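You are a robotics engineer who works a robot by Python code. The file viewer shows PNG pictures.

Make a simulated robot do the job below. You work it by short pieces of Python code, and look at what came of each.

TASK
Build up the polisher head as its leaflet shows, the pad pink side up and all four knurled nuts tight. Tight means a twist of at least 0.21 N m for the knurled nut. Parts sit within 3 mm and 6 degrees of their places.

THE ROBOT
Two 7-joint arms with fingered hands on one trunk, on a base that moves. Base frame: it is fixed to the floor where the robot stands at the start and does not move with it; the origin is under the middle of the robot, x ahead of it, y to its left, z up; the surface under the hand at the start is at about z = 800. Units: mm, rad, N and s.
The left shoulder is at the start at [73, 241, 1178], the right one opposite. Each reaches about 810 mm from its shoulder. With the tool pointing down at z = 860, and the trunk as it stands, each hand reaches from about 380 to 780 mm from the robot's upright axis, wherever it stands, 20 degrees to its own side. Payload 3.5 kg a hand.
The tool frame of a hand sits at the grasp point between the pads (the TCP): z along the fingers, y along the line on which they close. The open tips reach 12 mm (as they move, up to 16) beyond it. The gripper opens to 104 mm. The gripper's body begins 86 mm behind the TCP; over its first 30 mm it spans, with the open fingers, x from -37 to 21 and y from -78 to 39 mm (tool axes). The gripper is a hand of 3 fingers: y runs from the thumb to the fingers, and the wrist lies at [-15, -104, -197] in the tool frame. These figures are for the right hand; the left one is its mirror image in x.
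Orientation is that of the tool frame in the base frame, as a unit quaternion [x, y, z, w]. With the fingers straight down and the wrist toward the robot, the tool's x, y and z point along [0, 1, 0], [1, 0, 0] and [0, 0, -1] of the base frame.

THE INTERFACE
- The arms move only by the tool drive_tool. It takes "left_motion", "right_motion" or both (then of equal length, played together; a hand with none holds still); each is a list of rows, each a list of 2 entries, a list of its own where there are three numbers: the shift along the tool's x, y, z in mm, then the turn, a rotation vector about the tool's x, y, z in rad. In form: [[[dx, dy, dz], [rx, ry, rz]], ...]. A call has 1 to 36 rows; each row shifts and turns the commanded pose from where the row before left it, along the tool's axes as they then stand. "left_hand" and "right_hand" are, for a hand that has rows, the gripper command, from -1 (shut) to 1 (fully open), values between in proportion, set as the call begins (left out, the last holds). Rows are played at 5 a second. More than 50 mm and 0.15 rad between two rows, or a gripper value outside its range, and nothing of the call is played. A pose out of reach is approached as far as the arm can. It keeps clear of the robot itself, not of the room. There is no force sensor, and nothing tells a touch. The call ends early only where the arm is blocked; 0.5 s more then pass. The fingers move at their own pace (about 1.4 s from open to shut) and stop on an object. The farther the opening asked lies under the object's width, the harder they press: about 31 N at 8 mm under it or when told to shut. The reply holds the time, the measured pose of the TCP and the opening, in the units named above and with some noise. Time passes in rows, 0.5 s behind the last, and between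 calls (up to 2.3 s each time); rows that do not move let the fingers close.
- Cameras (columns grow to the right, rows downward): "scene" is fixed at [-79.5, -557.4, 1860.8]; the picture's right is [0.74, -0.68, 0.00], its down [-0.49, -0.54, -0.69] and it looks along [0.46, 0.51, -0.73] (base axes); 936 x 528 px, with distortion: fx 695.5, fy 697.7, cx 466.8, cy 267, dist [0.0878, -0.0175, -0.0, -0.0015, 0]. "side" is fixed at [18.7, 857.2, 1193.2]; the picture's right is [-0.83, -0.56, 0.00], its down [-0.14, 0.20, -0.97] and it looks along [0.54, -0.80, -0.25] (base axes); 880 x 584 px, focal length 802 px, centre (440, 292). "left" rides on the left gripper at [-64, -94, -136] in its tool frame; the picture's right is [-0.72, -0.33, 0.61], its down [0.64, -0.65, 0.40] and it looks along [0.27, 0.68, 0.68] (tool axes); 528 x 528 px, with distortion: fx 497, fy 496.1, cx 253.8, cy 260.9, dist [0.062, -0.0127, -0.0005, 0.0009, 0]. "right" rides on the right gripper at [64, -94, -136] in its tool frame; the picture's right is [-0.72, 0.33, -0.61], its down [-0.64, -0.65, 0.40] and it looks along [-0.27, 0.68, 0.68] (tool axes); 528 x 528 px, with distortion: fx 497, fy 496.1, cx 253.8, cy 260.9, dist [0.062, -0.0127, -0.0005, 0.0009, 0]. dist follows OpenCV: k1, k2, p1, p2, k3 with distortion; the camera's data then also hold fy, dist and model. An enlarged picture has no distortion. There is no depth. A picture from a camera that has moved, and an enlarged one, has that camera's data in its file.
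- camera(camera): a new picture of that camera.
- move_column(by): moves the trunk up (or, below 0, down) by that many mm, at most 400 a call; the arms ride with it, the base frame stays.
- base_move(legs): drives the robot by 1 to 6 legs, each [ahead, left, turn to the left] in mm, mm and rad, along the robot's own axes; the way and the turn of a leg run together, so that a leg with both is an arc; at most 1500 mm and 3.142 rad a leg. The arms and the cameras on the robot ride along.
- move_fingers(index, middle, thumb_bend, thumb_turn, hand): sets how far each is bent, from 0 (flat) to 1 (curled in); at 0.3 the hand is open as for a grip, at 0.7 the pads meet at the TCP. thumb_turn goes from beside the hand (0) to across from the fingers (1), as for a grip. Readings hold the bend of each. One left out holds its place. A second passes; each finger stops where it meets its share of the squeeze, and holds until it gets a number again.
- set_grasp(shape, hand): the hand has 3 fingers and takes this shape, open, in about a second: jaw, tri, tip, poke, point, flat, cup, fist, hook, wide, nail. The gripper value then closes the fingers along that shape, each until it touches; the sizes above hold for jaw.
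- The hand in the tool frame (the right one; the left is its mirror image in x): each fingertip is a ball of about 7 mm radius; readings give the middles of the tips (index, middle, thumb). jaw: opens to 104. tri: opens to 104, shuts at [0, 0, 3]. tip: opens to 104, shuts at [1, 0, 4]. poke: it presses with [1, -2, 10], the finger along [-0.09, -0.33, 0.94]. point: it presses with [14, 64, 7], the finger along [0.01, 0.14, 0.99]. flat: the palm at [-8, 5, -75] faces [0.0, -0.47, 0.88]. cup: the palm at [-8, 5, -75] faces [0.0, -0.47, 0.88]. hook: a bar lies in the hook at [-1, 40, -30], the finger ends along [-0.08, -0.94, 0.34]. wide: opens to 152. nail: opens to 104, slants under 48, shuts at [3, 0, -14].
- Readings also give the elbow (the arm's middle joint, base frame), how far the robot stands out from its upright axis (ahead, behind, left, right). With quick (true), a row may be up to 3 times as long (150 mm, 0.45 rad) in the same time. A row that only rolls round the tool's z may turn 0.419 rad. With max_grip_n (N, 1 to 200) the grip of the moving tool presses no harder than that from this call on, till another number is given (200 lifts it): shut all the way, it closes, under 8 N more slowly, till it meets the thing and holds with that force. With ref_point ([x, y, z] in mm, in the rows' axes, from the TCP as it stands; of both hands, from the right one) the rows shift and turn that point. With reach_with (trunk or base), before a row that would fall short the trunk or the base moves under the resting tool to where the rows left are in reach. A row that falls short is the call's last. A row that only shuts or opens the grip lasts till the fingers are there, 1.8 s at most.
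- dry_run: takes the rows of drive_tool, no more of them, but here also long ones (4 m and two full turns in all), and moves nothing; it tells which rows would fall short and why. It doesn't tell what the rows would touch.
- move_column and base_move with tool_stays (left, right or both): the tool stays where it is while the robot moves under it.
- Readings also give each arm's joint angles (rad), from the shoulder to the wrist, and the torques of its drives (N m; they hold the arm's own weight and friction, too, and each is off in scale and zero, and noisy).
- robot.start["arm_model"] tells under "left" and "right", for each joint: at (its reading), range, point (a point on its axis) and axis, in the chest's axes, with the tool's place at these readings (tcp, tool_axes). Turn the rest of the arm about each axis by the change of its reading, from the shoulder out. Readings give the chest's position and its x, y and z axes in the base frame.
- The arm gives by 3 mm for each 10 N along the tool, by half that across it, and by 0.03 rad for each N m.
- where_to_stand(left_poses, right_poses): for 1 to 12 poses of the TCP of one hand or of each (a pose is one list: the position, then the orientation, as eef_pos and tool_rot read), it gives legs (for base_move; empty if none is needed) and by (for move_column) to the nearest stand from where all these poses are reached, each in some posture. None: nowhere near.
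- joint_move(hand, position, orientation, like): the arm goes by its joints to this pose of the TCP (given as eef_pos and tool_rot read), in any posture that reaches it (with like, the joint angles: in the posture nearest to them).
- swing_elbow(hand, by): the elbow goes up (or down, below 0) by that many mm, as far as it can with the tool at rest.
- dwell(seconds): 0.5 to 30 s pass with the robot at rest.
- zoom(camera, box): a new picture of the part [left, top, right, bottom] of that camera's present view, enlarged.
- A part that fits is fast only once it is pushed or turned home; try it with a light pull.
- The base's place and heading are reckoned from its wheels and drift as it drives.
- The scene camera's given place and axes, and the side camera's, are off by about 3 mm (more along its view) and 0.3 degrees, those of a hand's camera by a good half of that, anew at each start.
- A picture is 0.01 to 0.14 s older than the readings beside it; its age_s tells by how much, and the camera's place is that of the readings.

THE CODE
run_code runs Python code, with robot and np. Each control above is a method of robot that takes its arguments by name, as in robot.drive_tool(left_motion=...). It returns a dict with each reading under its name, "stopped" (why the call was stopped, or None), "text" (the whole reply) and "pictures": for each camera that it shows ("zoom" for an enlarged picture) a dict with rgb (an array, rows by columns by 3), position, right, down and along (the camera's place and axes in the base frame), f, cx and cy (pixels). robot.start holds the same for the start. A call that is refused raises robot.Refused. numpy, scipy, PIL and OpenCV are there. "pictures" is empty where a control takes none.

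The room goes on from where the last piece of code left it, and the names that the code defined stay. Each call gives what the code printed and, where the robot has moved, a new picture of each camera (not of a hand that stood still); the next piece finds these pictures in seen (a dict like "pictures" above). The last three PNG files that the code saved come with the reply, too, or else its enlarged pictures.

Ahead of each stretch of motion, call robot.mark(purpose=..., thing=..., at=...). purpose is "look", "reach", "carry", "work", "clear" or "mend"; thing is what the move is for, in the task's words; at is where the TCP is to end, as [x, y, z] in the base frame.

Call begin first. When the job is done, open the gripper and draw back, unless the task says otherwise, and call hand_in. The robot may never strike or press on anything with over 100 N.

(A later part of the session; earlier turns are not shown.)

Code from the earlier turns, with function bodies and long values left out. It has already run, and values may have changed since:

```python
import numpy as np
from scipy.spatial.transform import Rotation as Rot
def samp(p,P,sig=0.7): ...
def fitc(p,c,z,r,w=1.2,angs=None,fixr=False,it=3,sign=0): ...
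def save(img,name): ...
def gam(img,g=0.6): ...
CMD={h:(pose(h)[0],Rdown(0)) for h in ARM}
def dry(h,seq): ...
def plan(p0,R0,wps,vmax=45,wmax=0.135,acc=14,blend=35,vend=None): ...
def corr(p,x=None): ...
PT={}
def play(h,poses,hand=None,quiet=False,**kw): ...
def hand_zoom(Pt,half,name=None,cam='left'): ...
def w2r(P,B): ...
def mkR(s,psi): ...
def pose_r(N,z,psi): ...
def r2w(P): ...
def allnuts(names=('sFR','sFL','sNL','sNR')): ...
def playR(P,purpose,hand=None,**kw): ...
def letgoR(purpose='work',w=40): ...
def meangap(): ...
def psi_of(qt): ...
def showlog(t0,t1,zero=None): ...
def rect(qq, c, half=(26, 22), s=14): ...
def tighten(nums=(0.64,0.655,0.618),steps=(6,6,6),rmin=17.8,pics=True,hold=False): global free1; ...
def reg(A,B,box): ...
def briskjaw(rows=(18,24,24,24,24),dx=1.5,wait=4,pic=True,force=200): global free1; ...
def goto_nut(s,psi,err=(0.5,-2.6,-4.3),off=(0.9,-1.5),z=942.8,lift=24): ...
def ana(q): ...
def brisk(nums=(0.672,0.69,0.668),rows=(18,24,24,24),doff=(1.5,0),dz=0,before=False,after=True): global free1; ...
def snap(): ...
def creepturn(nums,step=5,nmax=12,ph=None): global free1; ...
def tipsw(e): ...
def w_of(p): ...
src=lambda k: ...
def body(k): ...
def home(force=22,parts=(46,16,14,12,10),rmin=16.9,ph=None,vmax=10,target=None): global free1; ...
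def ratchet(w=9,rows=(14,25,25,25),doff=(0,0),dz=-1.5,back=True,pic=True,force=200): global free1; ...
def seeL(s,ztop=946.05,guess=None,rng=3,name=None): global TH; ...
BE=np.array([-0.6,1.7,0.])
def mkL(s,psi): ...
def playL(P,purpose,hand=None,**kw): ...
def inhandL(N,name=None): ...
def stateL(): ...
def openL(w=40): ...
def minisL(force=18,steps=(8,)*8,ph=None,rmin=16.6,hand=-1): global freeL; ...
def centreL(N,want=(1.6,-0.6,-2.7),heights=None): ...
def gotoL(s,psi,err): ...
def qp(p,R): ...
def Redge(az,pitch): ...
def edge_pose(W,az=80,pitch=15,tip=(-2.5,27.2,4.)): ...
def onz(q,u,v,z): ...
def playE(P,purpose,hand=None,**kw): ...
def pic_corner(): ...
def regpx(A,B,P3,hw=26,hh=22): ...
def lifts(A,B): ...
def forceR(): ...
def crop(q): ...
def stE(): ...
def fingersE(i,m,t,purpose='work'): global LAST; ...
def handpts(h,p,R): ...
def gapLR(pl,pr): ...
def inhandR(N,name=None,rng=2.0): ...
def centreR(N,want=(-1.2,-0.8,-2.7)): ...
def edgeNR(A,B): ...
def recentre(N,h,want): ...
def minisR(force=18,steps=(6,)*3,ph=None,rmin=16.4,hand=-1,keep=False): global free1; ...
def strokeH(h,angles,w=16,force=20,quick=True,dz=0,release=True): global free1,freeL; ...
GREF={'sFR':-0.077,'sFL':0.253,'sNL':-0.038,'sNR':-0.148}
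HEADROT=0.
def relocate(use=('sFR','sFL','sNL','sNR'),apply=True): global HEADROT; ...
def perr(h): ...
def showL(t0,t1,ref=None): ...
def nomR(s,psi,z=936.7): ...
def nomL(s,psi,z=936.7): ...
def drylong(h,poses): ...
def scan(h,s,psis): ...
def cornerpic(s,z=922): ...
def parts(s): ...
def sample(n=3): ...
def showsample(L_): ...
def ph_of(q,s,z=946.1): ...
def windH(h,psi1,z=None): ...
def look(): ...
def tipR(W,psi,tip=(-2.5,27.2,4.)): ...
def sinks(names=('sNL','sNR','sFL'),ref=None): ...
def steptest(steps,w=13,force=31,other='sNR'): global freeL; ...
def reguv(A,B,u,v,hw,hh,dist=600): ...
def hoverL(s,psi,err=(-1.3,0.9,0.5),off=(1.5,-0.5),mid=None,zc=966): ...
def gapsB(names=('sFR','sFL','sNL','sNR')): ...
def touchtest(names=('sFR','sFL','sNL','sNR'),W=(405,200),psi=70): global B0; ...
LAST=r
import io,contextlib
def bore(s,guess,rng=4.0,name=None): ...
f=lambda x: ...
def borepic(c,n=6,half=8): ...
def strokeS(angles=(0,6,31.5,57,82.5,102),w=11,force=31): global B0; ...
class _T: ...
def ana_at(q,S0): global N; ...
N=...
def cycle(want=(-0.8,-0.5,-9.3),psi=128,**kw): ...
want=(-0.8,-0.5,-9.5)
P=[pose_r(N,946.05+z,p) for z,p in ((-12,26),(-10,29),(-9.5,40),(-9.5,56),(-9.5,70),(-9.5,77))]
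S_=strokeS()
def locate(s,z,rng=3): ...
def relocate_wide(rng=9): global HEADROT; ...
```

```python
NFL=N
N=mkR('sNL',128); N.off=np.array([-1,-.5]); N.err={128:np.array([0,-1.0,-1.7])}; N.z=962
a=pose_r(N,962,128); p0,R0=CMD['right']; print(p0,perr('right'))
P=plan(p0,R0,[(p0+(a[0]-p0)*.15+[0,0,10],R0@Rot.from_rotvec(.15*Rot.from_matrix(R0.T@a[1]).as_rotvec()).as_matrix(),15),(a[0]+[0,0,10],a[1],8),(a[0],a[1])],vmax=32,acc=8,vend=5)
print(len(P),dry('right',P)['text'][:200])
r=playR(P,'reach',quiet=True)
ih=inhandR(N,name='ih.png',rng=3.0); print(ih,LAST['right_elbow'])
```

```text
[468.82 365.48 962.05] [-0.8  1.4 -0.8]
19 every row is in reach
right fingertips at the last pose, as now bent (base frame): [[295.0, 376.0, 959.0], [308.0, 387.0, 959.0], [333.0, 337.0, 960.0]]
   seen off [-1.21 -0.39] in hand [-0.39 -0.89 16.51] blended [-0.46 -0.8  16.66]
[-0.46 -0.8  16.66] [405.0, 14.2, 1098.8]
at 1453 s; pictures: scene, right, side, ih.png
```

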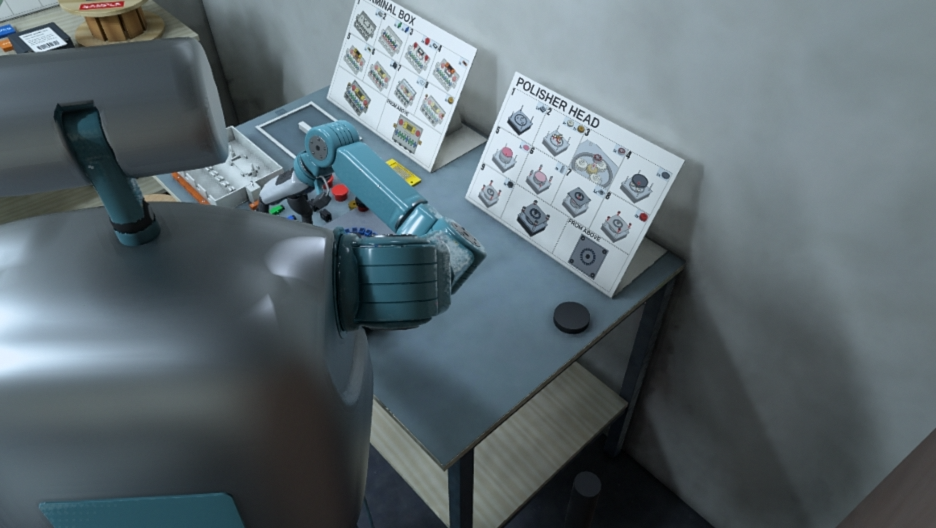

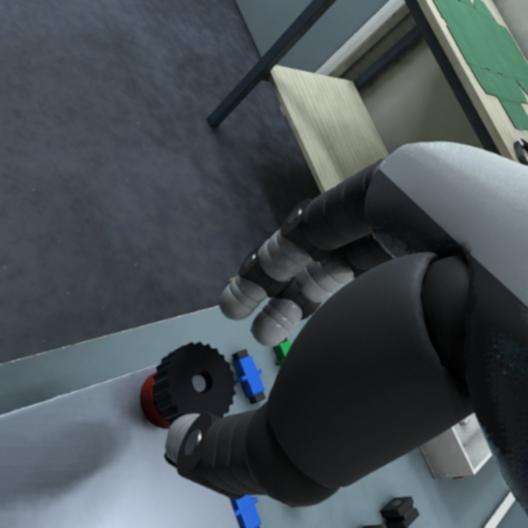

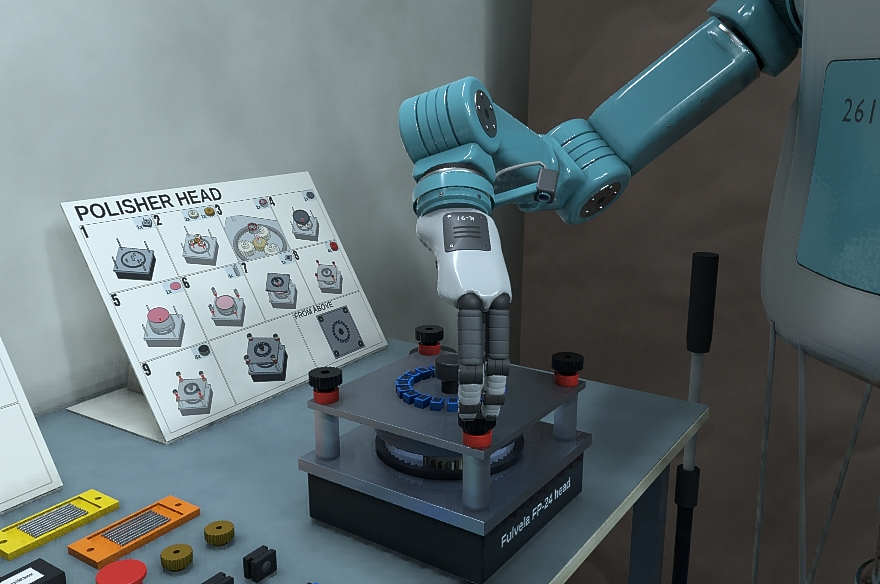

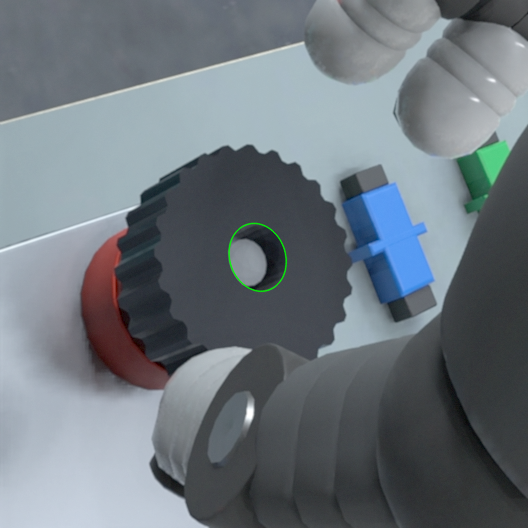

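```python
want=(-0.7,-0.5,-9.4)
ih=centreR(N,want=want); print(ih)
recentre(N,'right',want)
N.err[77]=N.err[128]+np.array([-0.1,-0.6,0.7]); N.err[26]=N.err[128]+np.array([-0.4,-0.4,0.7])
def strokeS(angles=(0,6,31.5,57,82.5,102),w=11,force=31):
    others=[s for s in GREF if s!=N.name]
    S_=strokeH('right',angles,w=w,force=force,release=False)
    if 'released' not in S_:
        H={s:cornerpic(s) for s in others}
        letgoR(); S_['released']=snap(); B={s:cornerpic(s) for s in others}
        print('   others',{s:round(float(regpx(B[s],H[s],np.r_[PT[s][:2],946],30,14)[1]),3) for s in others})
    relocate_wide(7.5)
    with contextlib.redirect_stdout(io.StringIO()): relocate()
    a,b=ana(S_['held']),ana(S_['released']); print('   held',tuple(map(float,a)),'released',tuple(map(float,b)),'SINK %.3f'%(a[0]-b[0]),'HEADROT %.2f'%HEADROT)
    save(gam(S_['held']['rgb'],.6),'held.png'); return S_
S_=strokeS()
print(inhandR(N,rng=3.0),LAST['right_elbow']); allnuts()
```

```text
seen off [-1.24 -0.42] in hand [-0.35 -0.89 16.51] blended [-0.42 -0.78 16.67]
   err [ 0.28 -0.42 -0.98]
   seen off [ 0.79 -0.5 ] in hand [-0.54 -0.57 -9.4 ] blended [-0.66 -0.4  -9.13]
[-0.66 -0.4  -9.13]
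   seen off [ 0.79 -0.34] in hand [-0.65 -0.45 -9.4 ] blended [-0.73 -0.33 -9.21]
   err {128: [0.4, -0.6, -0.8]}
1456.8 psi 26 [0.65, 0.64, 0.67] [[6.5, 11.9, 3.7], [-12.4, 13.8, 4.4], [0.7, -15.1, 4.2]] w 7.9 | F [-4.5 -0.4 -7. ] Mz 0.12 circle [-4.2  0.1] 16.0
   pose error (tool xy, up) [ 0.7 -0.9] -0.4
    {'held': (-0.251, 4.6, 0.14)}
   others {'sFR': nan, 'sFL': -0.075, 'sNR': -0.041}
{'sFR': ([7.9, 7.2], 0.11), 'sFL': ([-0.1, 0.1], 0.04), 'sNL': ([0.0, 0.1], 0.03), 'sNR': ([0.1, -0.1], 0.05)}
shift [1.97 1.83] turn 1.38 res 3.96
   held (0.022, 4.5, 0.13) released (0.206, 4.6, 0.18) SINK -0.184 HEADROT -0.48
   seen off [ 0.27 -1.52] in hand [ -0.52  -0.19 -10.41] blended [ -0.42  -0.33 -10.64]
[ -0.42  -0.33 -10.64] [296.6, 40.6, 1050.6]
1458.6 {'sFR': (np.float64(-0.364), (3.1, 0.013)), 'sFL': (np.float64(-0.193), (3.3, 0.058)), 'sNL': (np.float64(0.215), (4.5, 0.179)), 'sNR': (np.float64(0.293), (1.8, 0.018))}
at 1459 s; pictures: scene, right, side, held.png
```

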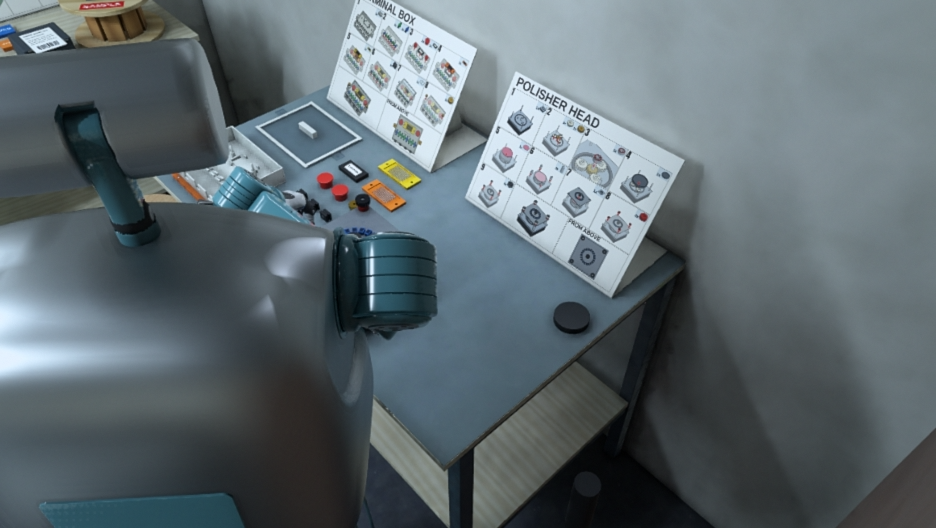

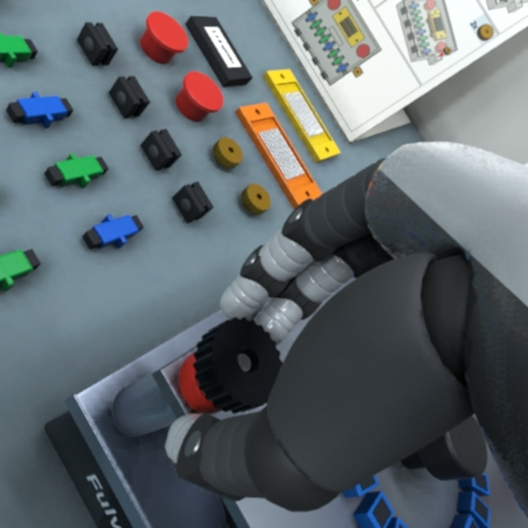

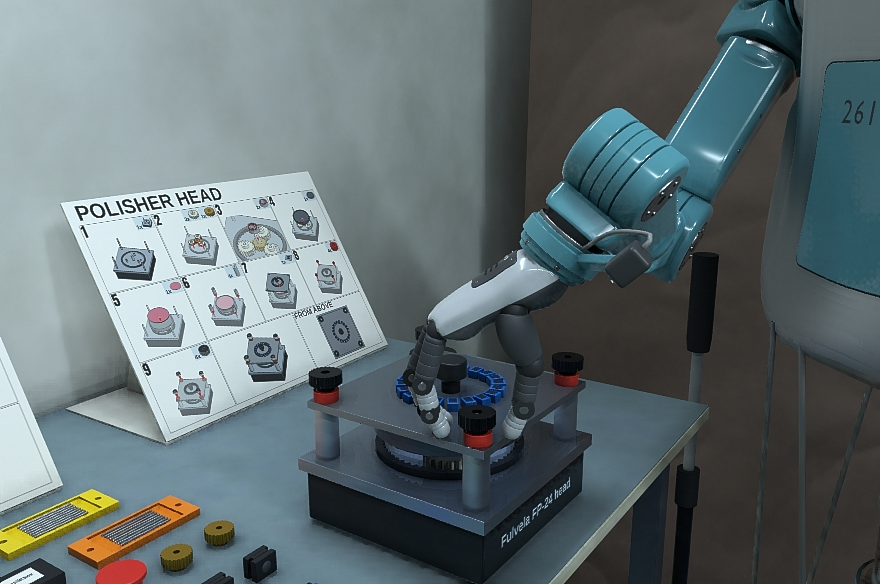

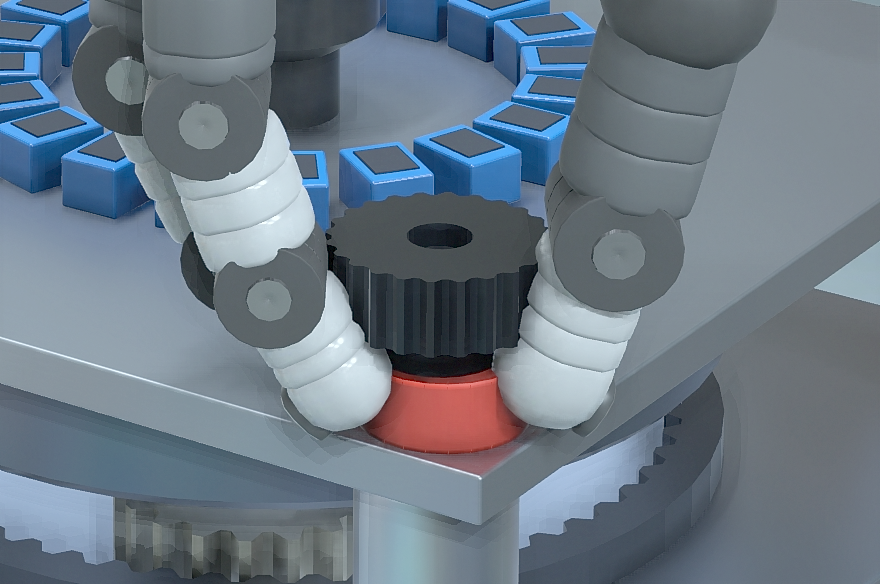

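```python
def relocate_wide(rng=9,use=None):
    global HEADROT
    use=use or [s for s in GREF if not(N.name=='sNL' and s=='sFR')]
    L={s:locate(s,946.2+GREF[s],rng) for s in use}
    A_=np.array([PT[s][:2] for s in L]); B_=np.array([L[s][0][:2] for s in L]); a,b=A_-A_.mean(0),B_-B_.mean(0); th=np.arctan2((a[:,0]*b[:,1]-a[:,1]*b[:,0]).sum(),(a*b).sum()); R2=np.array([[np.cos(th),-np.sin(th)],[np.sin(th),np.cos(th)]])
    res=b-a@R2.T; print('   head shift',(B_.mean(0)-A_.mean(0)).round(2),'turn %.2f'%np.degrees(th),'res',abs(res).max().round(2))
    if abs(res).max()<0.6:
        for s in GREF: PT[s][:2]=B_.mean(0)+R2@(PT[s][:2]-A_.mean(0))
        HEADROT+=np.degrees(th); N.S=PT[N.name]; N.Sr=w2r(np.r_[PT[N.name][:2],946.05],BE)[:2]
    else: print('   NOT applied',{s:((L[s][0][:2]-PT[s][:2]).round(1).tolist(),round(float(L[s][1]),2)) for s in L})
def strokeS(angles=(0,6,31.5,57,82.5,102),w=11,force=31):
    S_=strokeH('right',angles,w=w,force=force,release=True)
    relocate_wide(7.5)
    a,b=ana(S_['held']),ana(S_['released']); print('   held',tuple(map(float,a)),'released',tuple(map(float,b)),'SINK %.3f'%(a[0]-b[0]),'HEADROT %.2f'%HEADROT)
    save(gam(S_['held']['rgb'],.6),'held.png'); return S_
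relocate_wide(4.5); relocate_wide(1.5)
print(HEADROT,{k:tuple(map(float,ana(v))) for k,v in S_.items()},{s:PT[s][:2].round(1) for s in GREF}); allnuts(('sFL','sNL','sNR'))
print(inhandR(N,rng=3.0))
```

```text
head shift [ 0.65 -0.11] turn 0.37 res 0.09
   head shift [ 0.07 -0.04] turn 0.04 res 0.08
-0.06625344588606294 {'held': (-0.243, 4.6, 0.14), 'released': (-0.059, 4.6, 0.18)} {'sFR': array([481.6, 191. ]), 'sFL': array([483.2, 350.8]), 'sNL': array([323.2, 352.5]), 'sNR': array([321.6, 192.7])}
1458.6 {'sFL': (np.float64(-0.113), (3.7, 0.169)), 'sNL': (np.float64(-0.058), (4.5, 0.184)), 'sNR': (np.float64(-0.081), (9.1, 0.176))}
   seen off [-0.1  -0.97] in hand [ -0.5   -0.2  -10.41] blended [ -0.49  -0.22 -10.43]
[ -0.49  -0.22 -10.43]
at 1459 s; pictures: 6021_zoom.png, 6023_zoom.png, 6025_zoom.png
```

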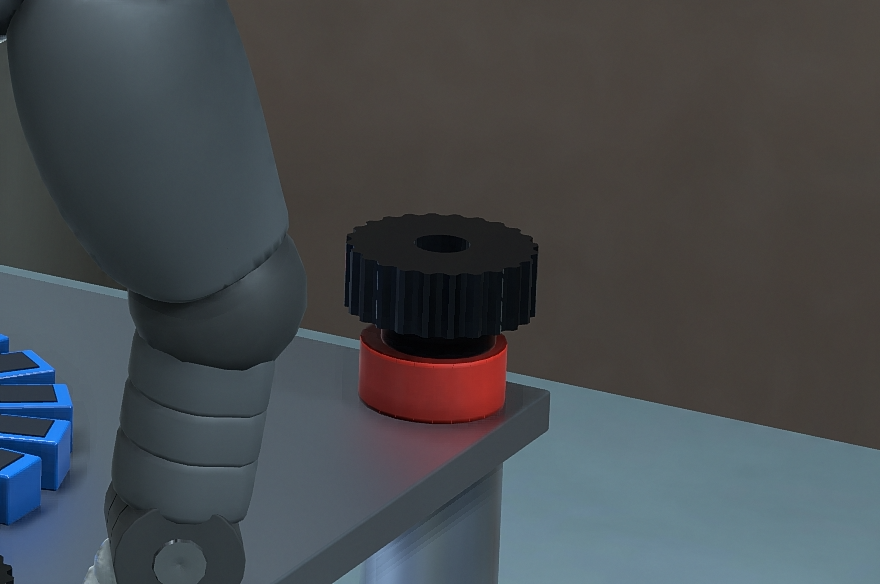

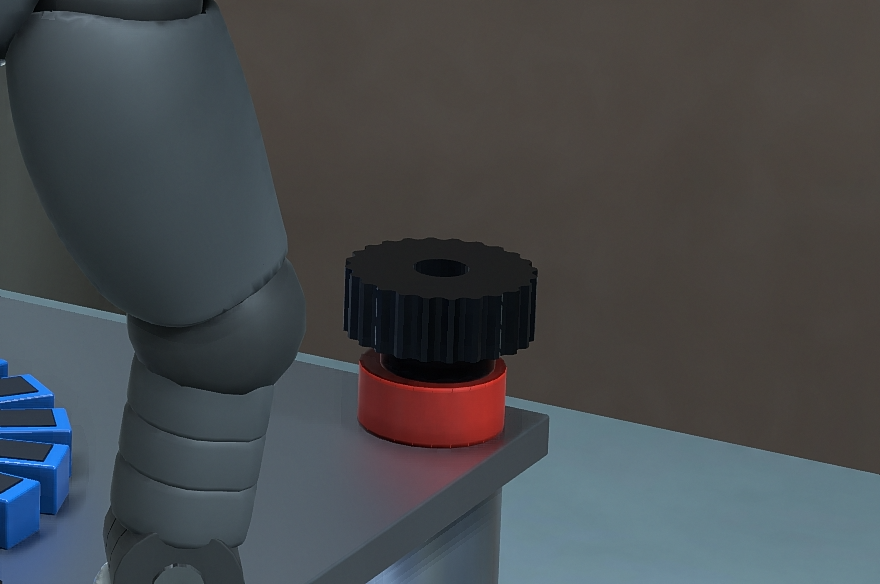

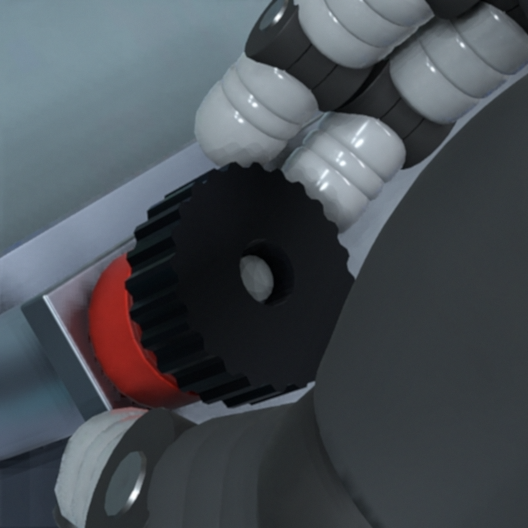

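```python
want=(-0.6,-0.5,-9.4)
N.off=np.array(want[:2]); N.err[26]=N.err[26]+np.array([0,0,-0.5])
windH('right',128)
recentre(N,'right',want)
S_=strokeS()
print(inhandR(N,rng=3.0),LAST['right_elbow']); allnuts(('sFL','sNL','sNR'))
```

```text
seen off [0.24 1.51] in hand [-1.85 -0.65 -9.06] blended [-1.54 -1.11 -9.78]
   err {128: [-0.8, -0.7, -1.2], 77: [0.3, -1.2, -0.1], 26: [-0.0, -1.0, -0.6]}
1462.2 psi 26 [0.72, 0.6, 0.66] [[7.1, 2.9, 0.4], [-12.8, 18.2, 6.1], [-8.4, -12.3, 2.0]] w 8.7 | F [-12.1  11.3  -1.6] Mz 0.05 circle [-8.5  3.3] 15.6
   pose error (tool xy, up) [ 7.5 -4.2] 0.7
    {'held': (-0.37, 1.9, 0.04), 'released': (-0.131, 7.9, 0.1)}
   head shift [0.08 0.18] turn -0.18 res 0.12
   held (-0.3, 1.8, 0.06) released (-0.061, 8.3, 0.19) SINK -0.239 HEADROT -0.25
   seen off [-0.42  0.55] in hand [ -0.84   0.89 -10.04] blended [-0.94  1.04 -9.8 ]
[-0.94  1.04 -9.8 ] [309.5, 42.0, 1056.5]
1463.5 {'sFL': (np.float64(-0.114), (4.2, 0.166)), 'sNL': (np.float64(-0.064), (8.3, 0.184)), 'sNR': (np.float64(-0.072), (9.0, 0.175))}
at 1464 s; pictures: scene, side, held.png
```

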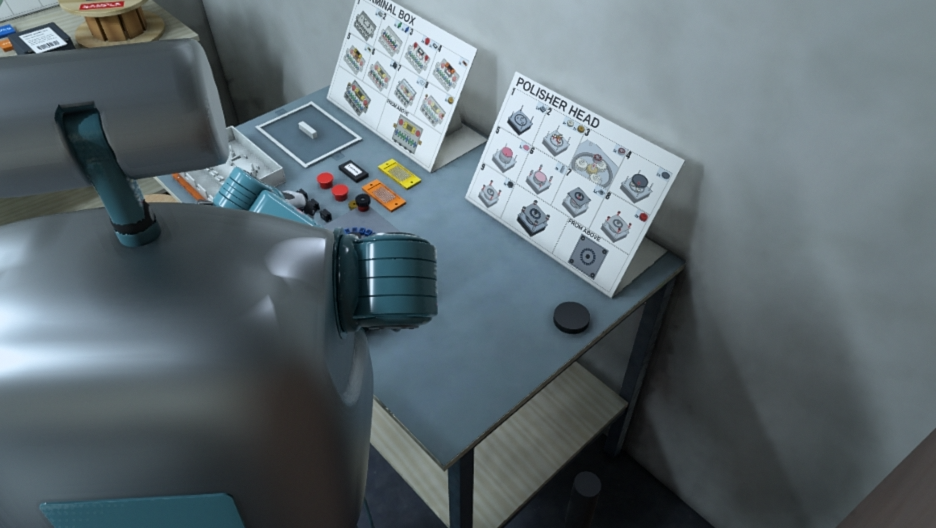

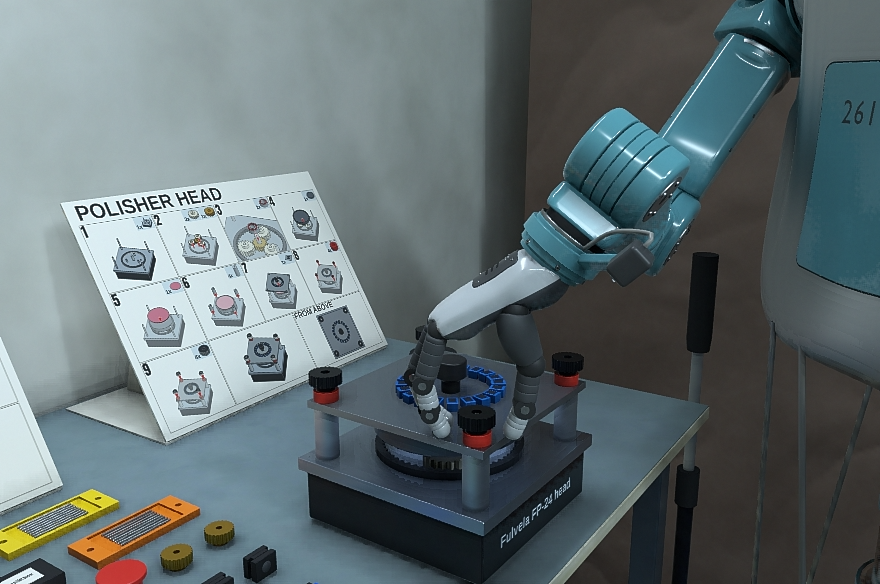

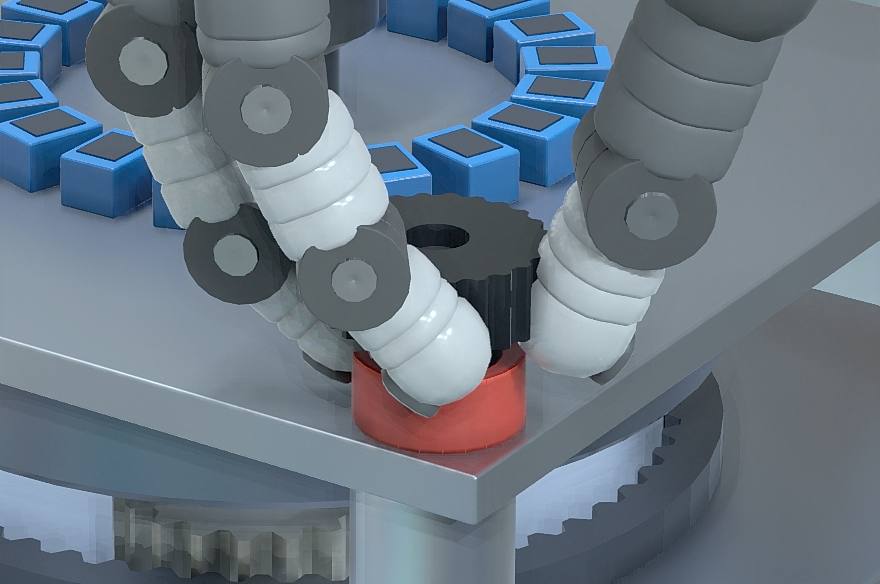

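```python
NNL=N
def knobpose(z,psi=26):
    K=np.mean([PT[s][:2] for s in GREF],0); p,R=tipR([*K,z],psi,tip=(0,-27.5,3.0)); return p-np.array([0,-1.0,-0.6]),R
p0,R0=CMD['right']; a=knobpose(972); b=knobpose(961.5)
P=plan(p0,R0,[(np.r_[p0[:2],975],R0,10),(a[0],a[1],6),(b[0],b[1])],vmax=28,acc=8,vend=4)
d=dry('right',P)['text']; print(d[:260]); assert 'short' not in d
robot.mark(purpose='look',thing='knurled nut',at=r2w(b[0]).tolist()); play('right',P,quiet=True)
relocate(); allnuts()
B0={s:[cornerpic(s) for k in range(3)] for s in GREF}
save(gam(corr(hand_zoom(np.r_[np.mean([PT[s][:2] for s in GREF],0),955],35,None,'side'))['rgb'],.7),'knob.png'); print(perr('right'))
```

```text
every row is in reach
right fingertips at the last pose, as now bent (base frame): [[443.0, 308.0, 961.0], [451.0, 293.0, 961.0], [396.0, 279.0, 962.0]]
shift [0.02 0.01] turn -0.03 deg fit [np.float64(0.06), np.float64(0.04), np.float64(0.04), np.float64(0.05)] res [[-0.03, -0.07], [-0.09, 0.04], [0.06, 0.05], [0.06, -0.02]]
1466.1 {'sFR': (np.float64(-0.106), (9.4, 0.169)), 'sFL': (np.float64(-0.136), (4.3, 0.171)), 'sNL': (np.float64(-0.051), (8.3, 0.173)), 'sNR': (np.float64(-0.056), (9.0, 0.157))}
[-1.2  0.2 -0.3]
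at 1466 s; pictures: scene, right, side, knob.png
```

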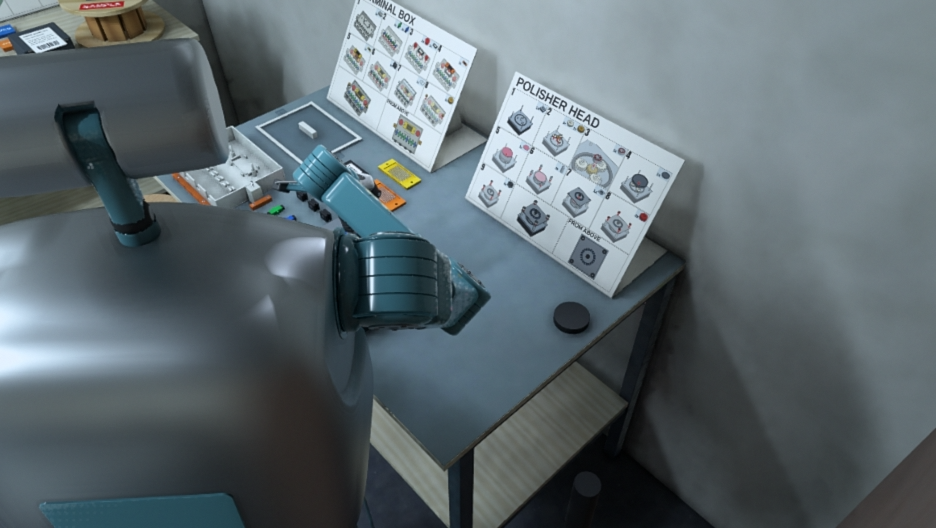

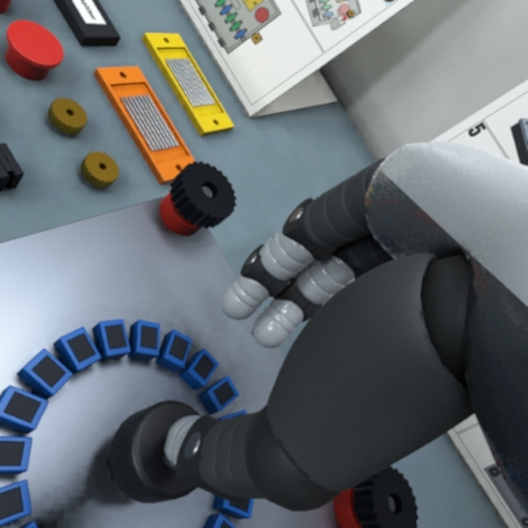

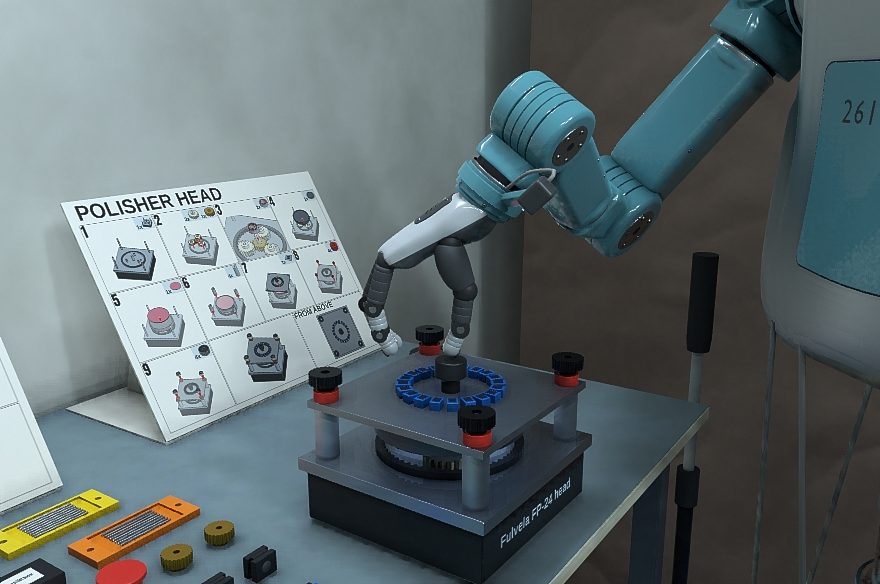

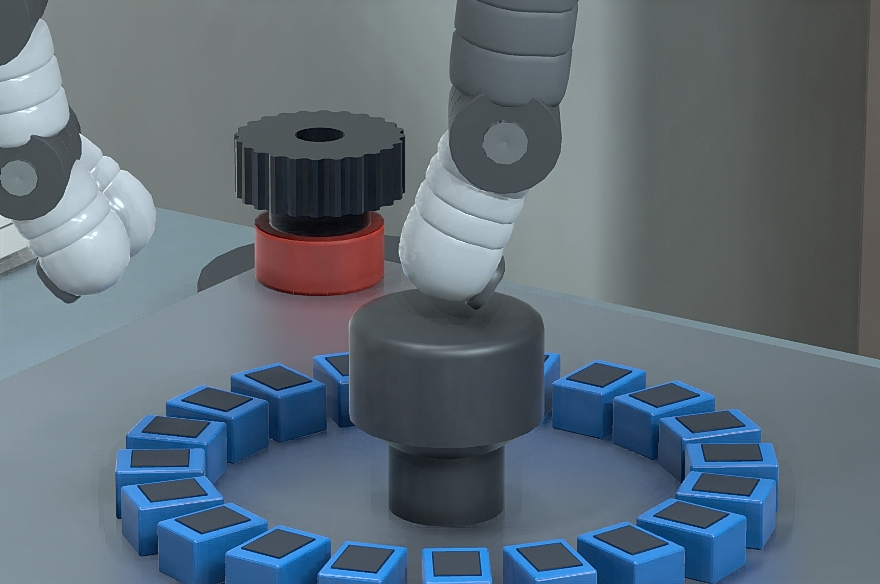

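```python
def sinks3(ref,n=3):
    out={}
    for s in ref:
        v=[regpx(ref[s][k%len(ref[s])],cornerpic(s),np.r_[PT[s][:2],946],30,14)[1] for k in range(n)]; out[s]=round(float(np.mean(v)),3)
    return out
p0,R0=CMD['right']
play('right',[(p0+[0,0,-1.5],R0),(p0+[0,0,-2.2],R0)],quiet=True)
print(sinks3(B0),perr('right'),LAST['right_fingertips']); allnuts()
save(gam(corr(hand_zoom(np.r_[np.mean([PT[s][:2] for s in GREF],0),955],35,None,'side'))['rgb'],.7),'knob.png')
```

```text
{'sFR': -0.148, 'sFL': -0.159, 'sNL': -0.115, 'sNR': -0.174} [ 0.4 -1.   1. ] [[6.2, 27.1, 4.9], [-10.9, 26.3, 3.6], [0.5, -28.7, 3.1]]
1466.8 {'sFR': (np.float64(-0.246), (9.4, 0.169)), 'sFL': (np.float64(-0.295), (4.3, 0.174)), 'sNL': (np.float64(-0.251), (8.3, 0.175)), 'sNR': (np.float64(-0.235), (9.0, 0.159))}
at 1467 s; pictures: scene, side, knob.png
```

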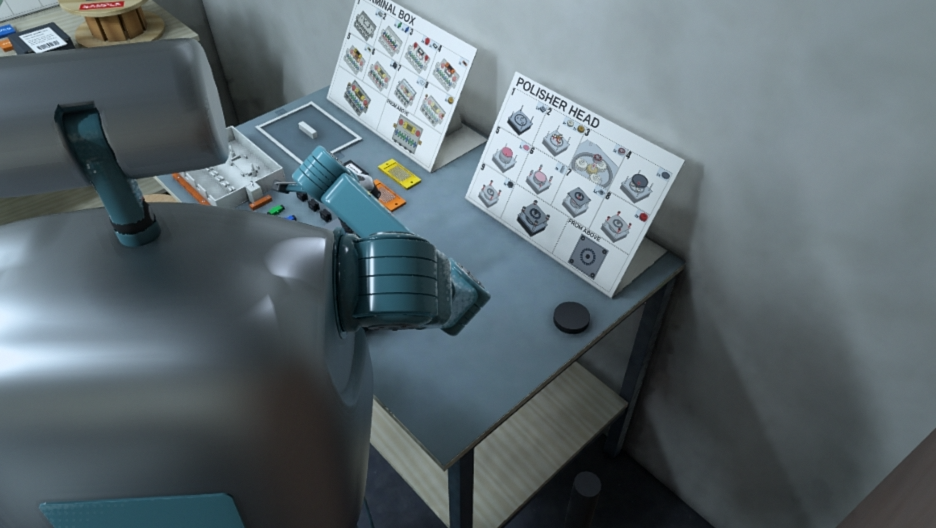

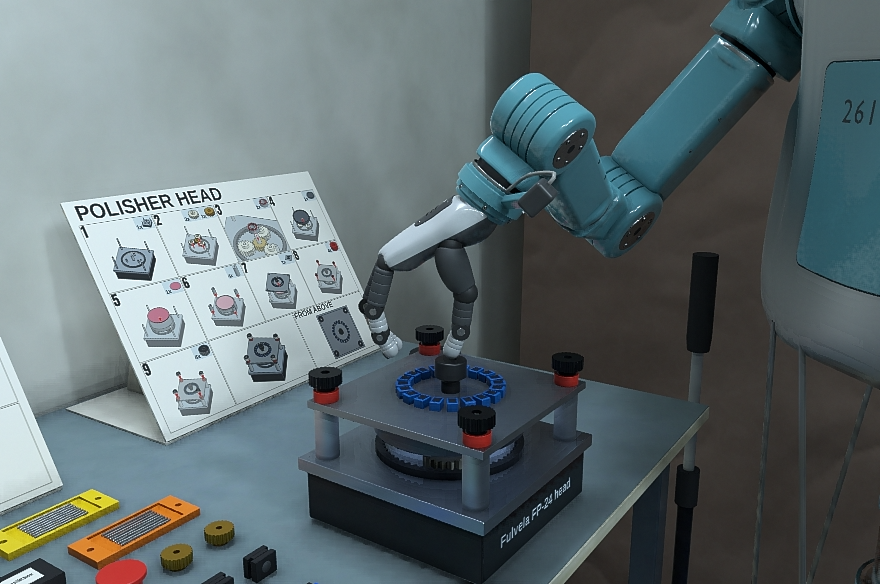

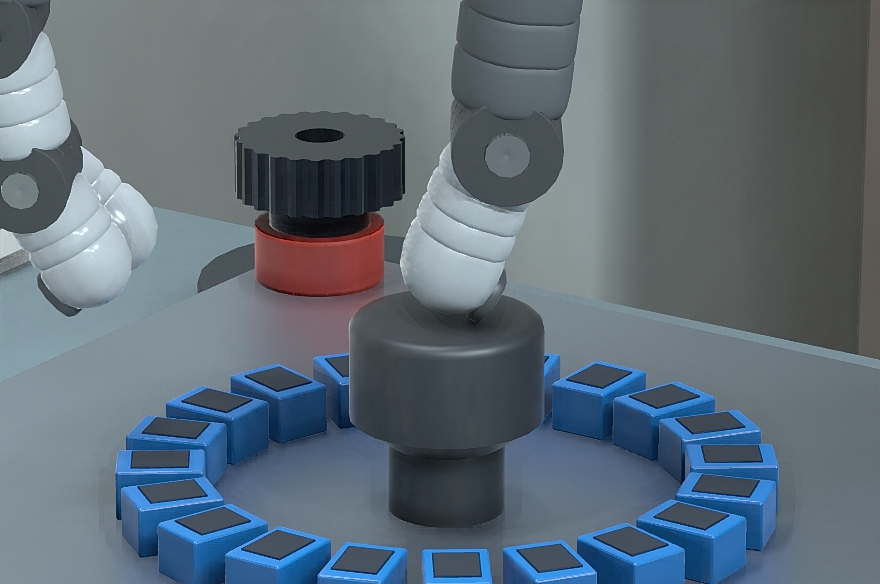

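```python
B1={s:[cornerpic(s) for k in range(6)] for s in GREF}
def avgpic(L): q=dict(L[0]); q={k:v for k,v in q.items() if not k.startswith('_g')}; q['rgb']=np.mean([p['rgb'].astype('f4') for p in L],0); return q
def edge_z(q,S,z0,r,angs,w=0.9,sign=None):
    """height of a circular edge: centroid of the vertical gradient, per direction"""
    th=np.radians(angs); zz=z0+np.linspace(-w,w,73)
    P=np.stack([S[0]+r*np.outer(np.cos(th),np.ones_like(zz)),S[1]+r*np.outer(np.sin(th),np.ones_like(zz)),np.outer(np.ones_like(th),zz)],-1)
    return samp(q,P).mean(2),zz
def vshift(A,B,S,z0,r,angs,w=0.9):
    a,zz=edge_z(A,S,z0,r,angs,w); ds=np.linspace(-.4,.2,61); E=[]
    for d in ds:
        b,_=edge_z(B,S,z0+d,r,angs,w); ga,gb=np.gradient(a,axis=1),np.gradient(b,axis=1); E.append((ga*gb).sum()/np.sqrt((ga*ga).sum()*(gb*gb).sum()))
    E=np.array(E); i=int(np.clip(E.argmax(),1,59)); return round(float(ds[i]+0.01*(E[i-1]-E[i+1])/(2*(E[i-1]-2*E[i]+E[i+1]))),3),round(float(E.max()),2)
def finesinks(B0,B1):
    out={}
    for s in B0:
        A,B=avgpic(B0[s]),avgpic(B1[s]); S=PT[s]; v=A['position'][:2]-S[:2]; a0=np.degrees(np.arctan2(v[1],v[0])); near=a0+np.arange(-50,51,2.); far=near+180
        r={'bore near':vshift(A,B,S,946.05,4.35,near),'bore far':vshift(A,B,S,946.05,4.35,far),'rim near':vshift(A,B,S,946.05,14,near,1.2),'rim far':vshift(A,B,S,946.05,14,far,1.2),'knurl foot':vshift(A,B,S,936.05,14,near,1.2),'collar top':vshift(A,B,S,930.1,12,near,1.0),'collar foot':vshift(A,B,S,920.2,12,near,1.0)}
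        print(s,r); out[s]=float(np.median([r[k][0] for k in ('bore near','bore far','rim near','rim far','knurl foot')]))
    return out
print(finesinks(B0,B1))
```

```text
sFR {'bore near': (-0.177, 0.99), 'bore far': (-0.176, 0.98), 'rim near': (-0.171, 0.98), 'rim far': (-0.173, 0.97), 'knurl foot': (-0.172, 0.98), 'collar top': (-0.175, 0.98), 'collar foot': (-0.175, 0.97)}
sFL {'bore near': (-0.155, 0.96), 'bore far': (-0.159, 1.0), 'rim near': (-0.158, 0.99), 'rim far': (-0.152, 0.94), 'knurl foot': (-0.157, 0.98), 'collar top': (-0.161, 0.99), 'collar foot': (-0.161, 0.98)}
sNL {'bore near': (-0.038, 0.77), 'bore far': (-0.157, 0.94), 'rim near': (-0.169, 0.94), 'rim far': (-0.162, 0.95), 'knurl foot': (-0.168, 0.92), 'collar top': (-0.169, 0.93), 'collar foot': (-0.175, 0.91)}
sNR {'bore near': (-0.166, 0.99), 'bore far': (-0.168, 0.99), 'rim near': (-0.164, 0.98), 'rim far': (-0.168, 1.0), 'knurl foot': (-0.165, 0.99), 'collar top': (-0.168, 0.99), 'collar foot': (-0.171, 0.97)}
{'sFR': -0.173, 'sFL': -0.157, 'sNL': -0.162, 'sNR': -0.166}
at 1467 s; pictures: 6151_zoom.png, 6152_zoom.png, 6153_zoom.png
```

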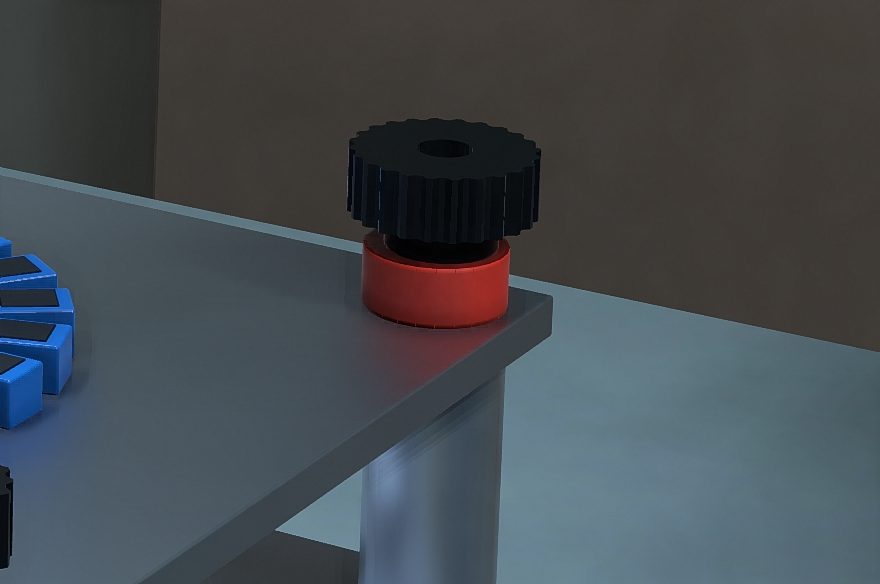

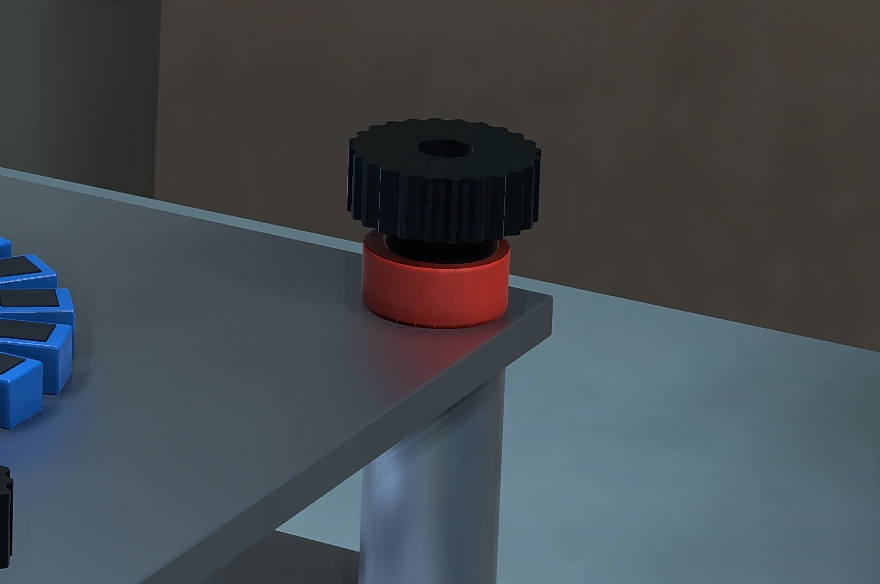

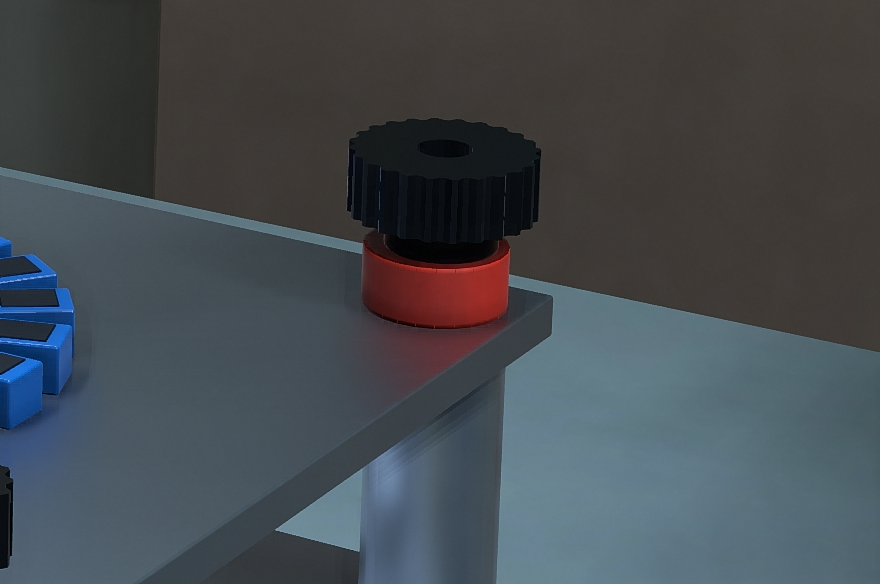

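```python
N=mkR('sFL',114); N.off=np.array([-.9,-.5]); N.err={114:np.array([0.2,-0.9,-1.8])}; N.z=962
a=pose_r(N,962,114); p0,R0=CMD['right']
P=plan(p0,R0,[(p0+[0,0,14],R0,8),(a[0]+[0,0,12],a[1],8),(a[0],a[1])],vmax=32,acc=8,vend=5)
print(len(P),dry('right',P+[nomR('sFL',p) for p in (114,90,60,30,12)])['text'][:200])
r=playR(P,'reach',quiet=True)
want=(-0.9,-0.5,-9.5)
ih=centreR(N,want=want); print(ih,perr('right'))
recentre(N,'right',want); print(LAST['right_elbow'],LAST['right_joint angles'])
```

```text
17 every row is in reach
right fingertips at the last pose, as now bent (base frame): [[503.0, 370.0, 932.0], [506.0, 354.0, 932.0], [450.0, 353.0, 933.0]]
   seen off [0.23 1.67] in hand [-1.32 -0.38 15.77] blended [-0.97 -0.9  14.96]
   err [-0.03 -0.56 -2.79]
   seen off [1.08 0.41] in hand [-1.89  0.97 -8.7 ] blended [-1.77  0.78 -8.98]
[-1.77  0.78 -8.98] [-1.7 -0.5 -0.7]
   seen off [1.24 0.6 ] in hand [-2.11  1.08 -8.7 ] blended [-1.94  0.83 -9.09]
   err {114: [-0.4, -2.2, -2.4]}
[434.1, 5.3, 1129.6] [0.969, 0.36, -0.752, 1.079, 1.213, -1.183, -0.775]
at 1472 s; pictures: scene, right, side, 6158_zoom.png, 6162_zoom.png, 6164_zoom.png
```

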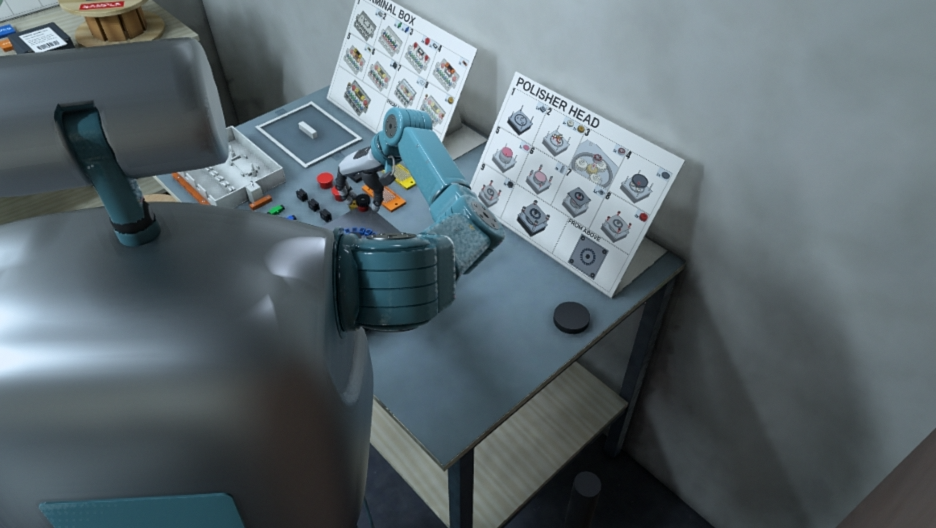

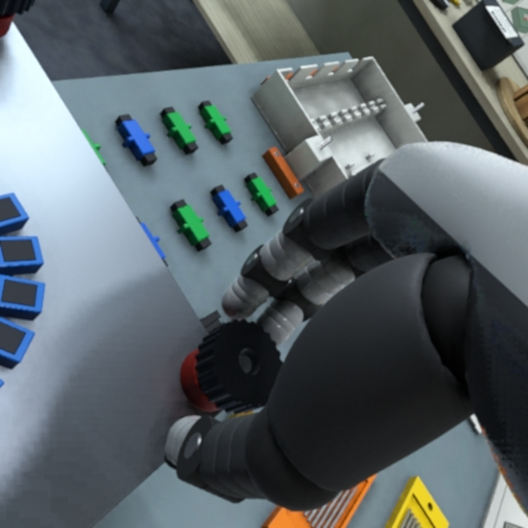

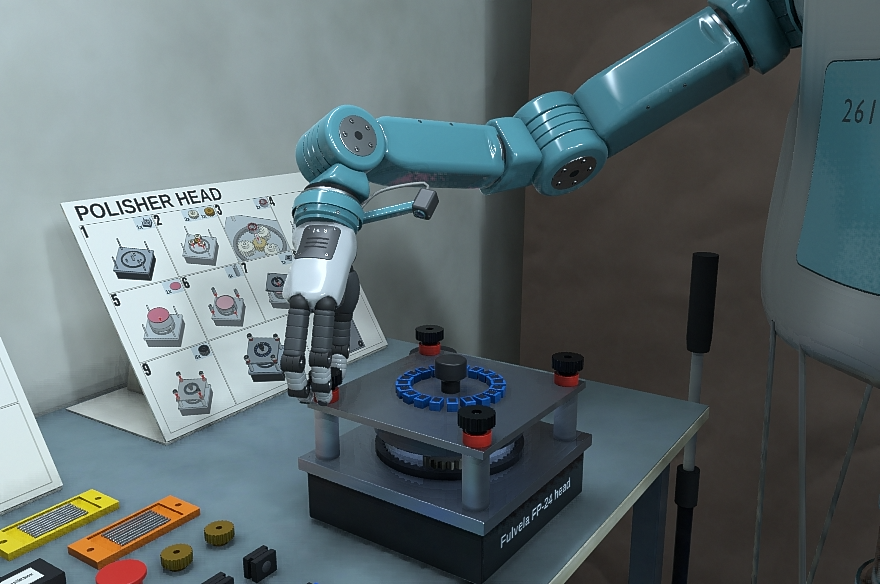

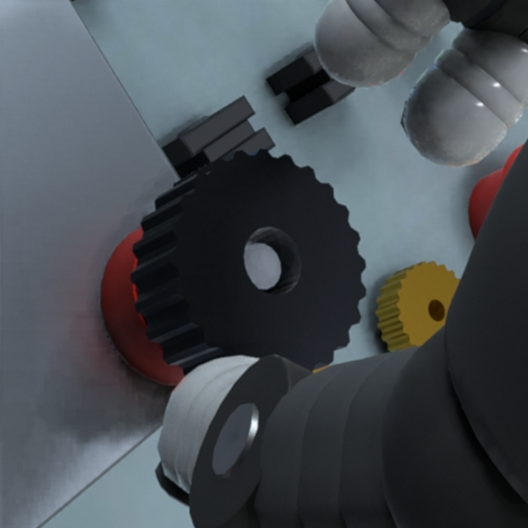

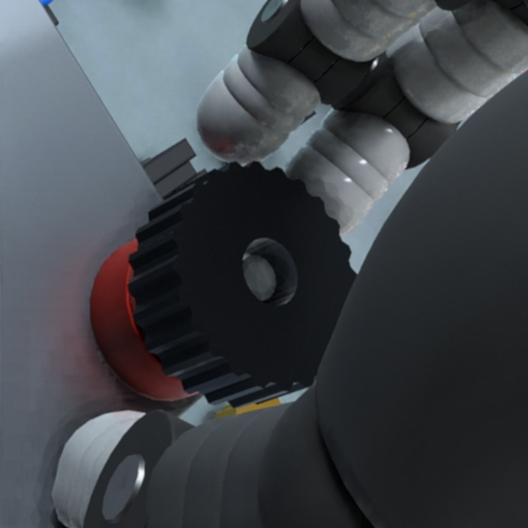

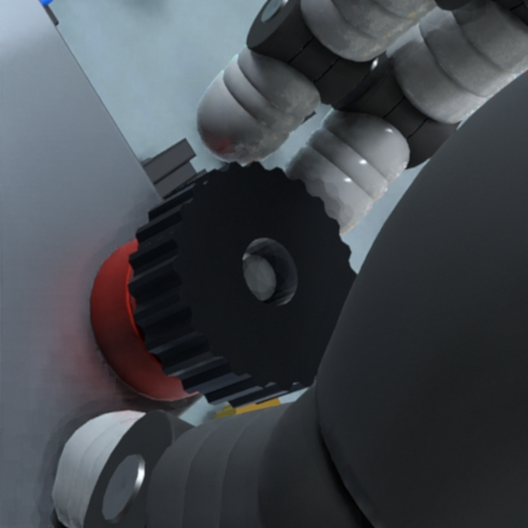

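```python
N.err[114]=np.array([-0.3,-1.8,-2.2]); N.err[77]=np.array([0.1,-2.0,-1.1]); N.err[26]=np.array([0.,-1.4,-1.1]); N.err[12]=np.array([0.,-1.3,-1.1])
S_=strokeS(w=12)
print(inhandR(N,rng=3.0),LAST['right_elbow']); allnuts()
```

```text
1473.5 psi 12 [0.67, 0.68, 0.66] [[6.0, 11.6, 3.6], [-11.3, 11.0, 3.3], [-5.6, -14.5, 3.2]] w 10.5 | F [ 2.2  2.2 -7.8] Mz 0.09 circle [-2.2 -0.4] 14.5
   pose error (tool xy, up) [-2.4  1.2] -4.2
    {'held': (-0.404, 9.6, 0.13), 'released': (-0.141, 9.9, 0.16)}
   head shift [-0.08 -0.01] turn 0.00 res 0.08
   held (-0.387, 9.6, 0.13) released (-0.124, 9.8, 0.16) SINK -0.263 HEADROT -0.27
   seen off [0.27 0.72] in hand [ -1.2   -0.23 -11.2 ] blended [ -1.2   -0.23 -11.19]
[ -1.2   -0.23 -11.19] [355.4, 45.7, 1083.3]
1479.1 {'sFR': (np.float64(-0.09), (9.7, 0.173)), 'sFL': (np.float64(-0.109), (9.8, 0.156)), 'sNL': (np.float64(-0.029), (8.3, 0.178)), 'sNR': (np.float64(-0.052), (9.0, 0.157))}
at 1479 s; pictures: scene, right, side, held.png
```

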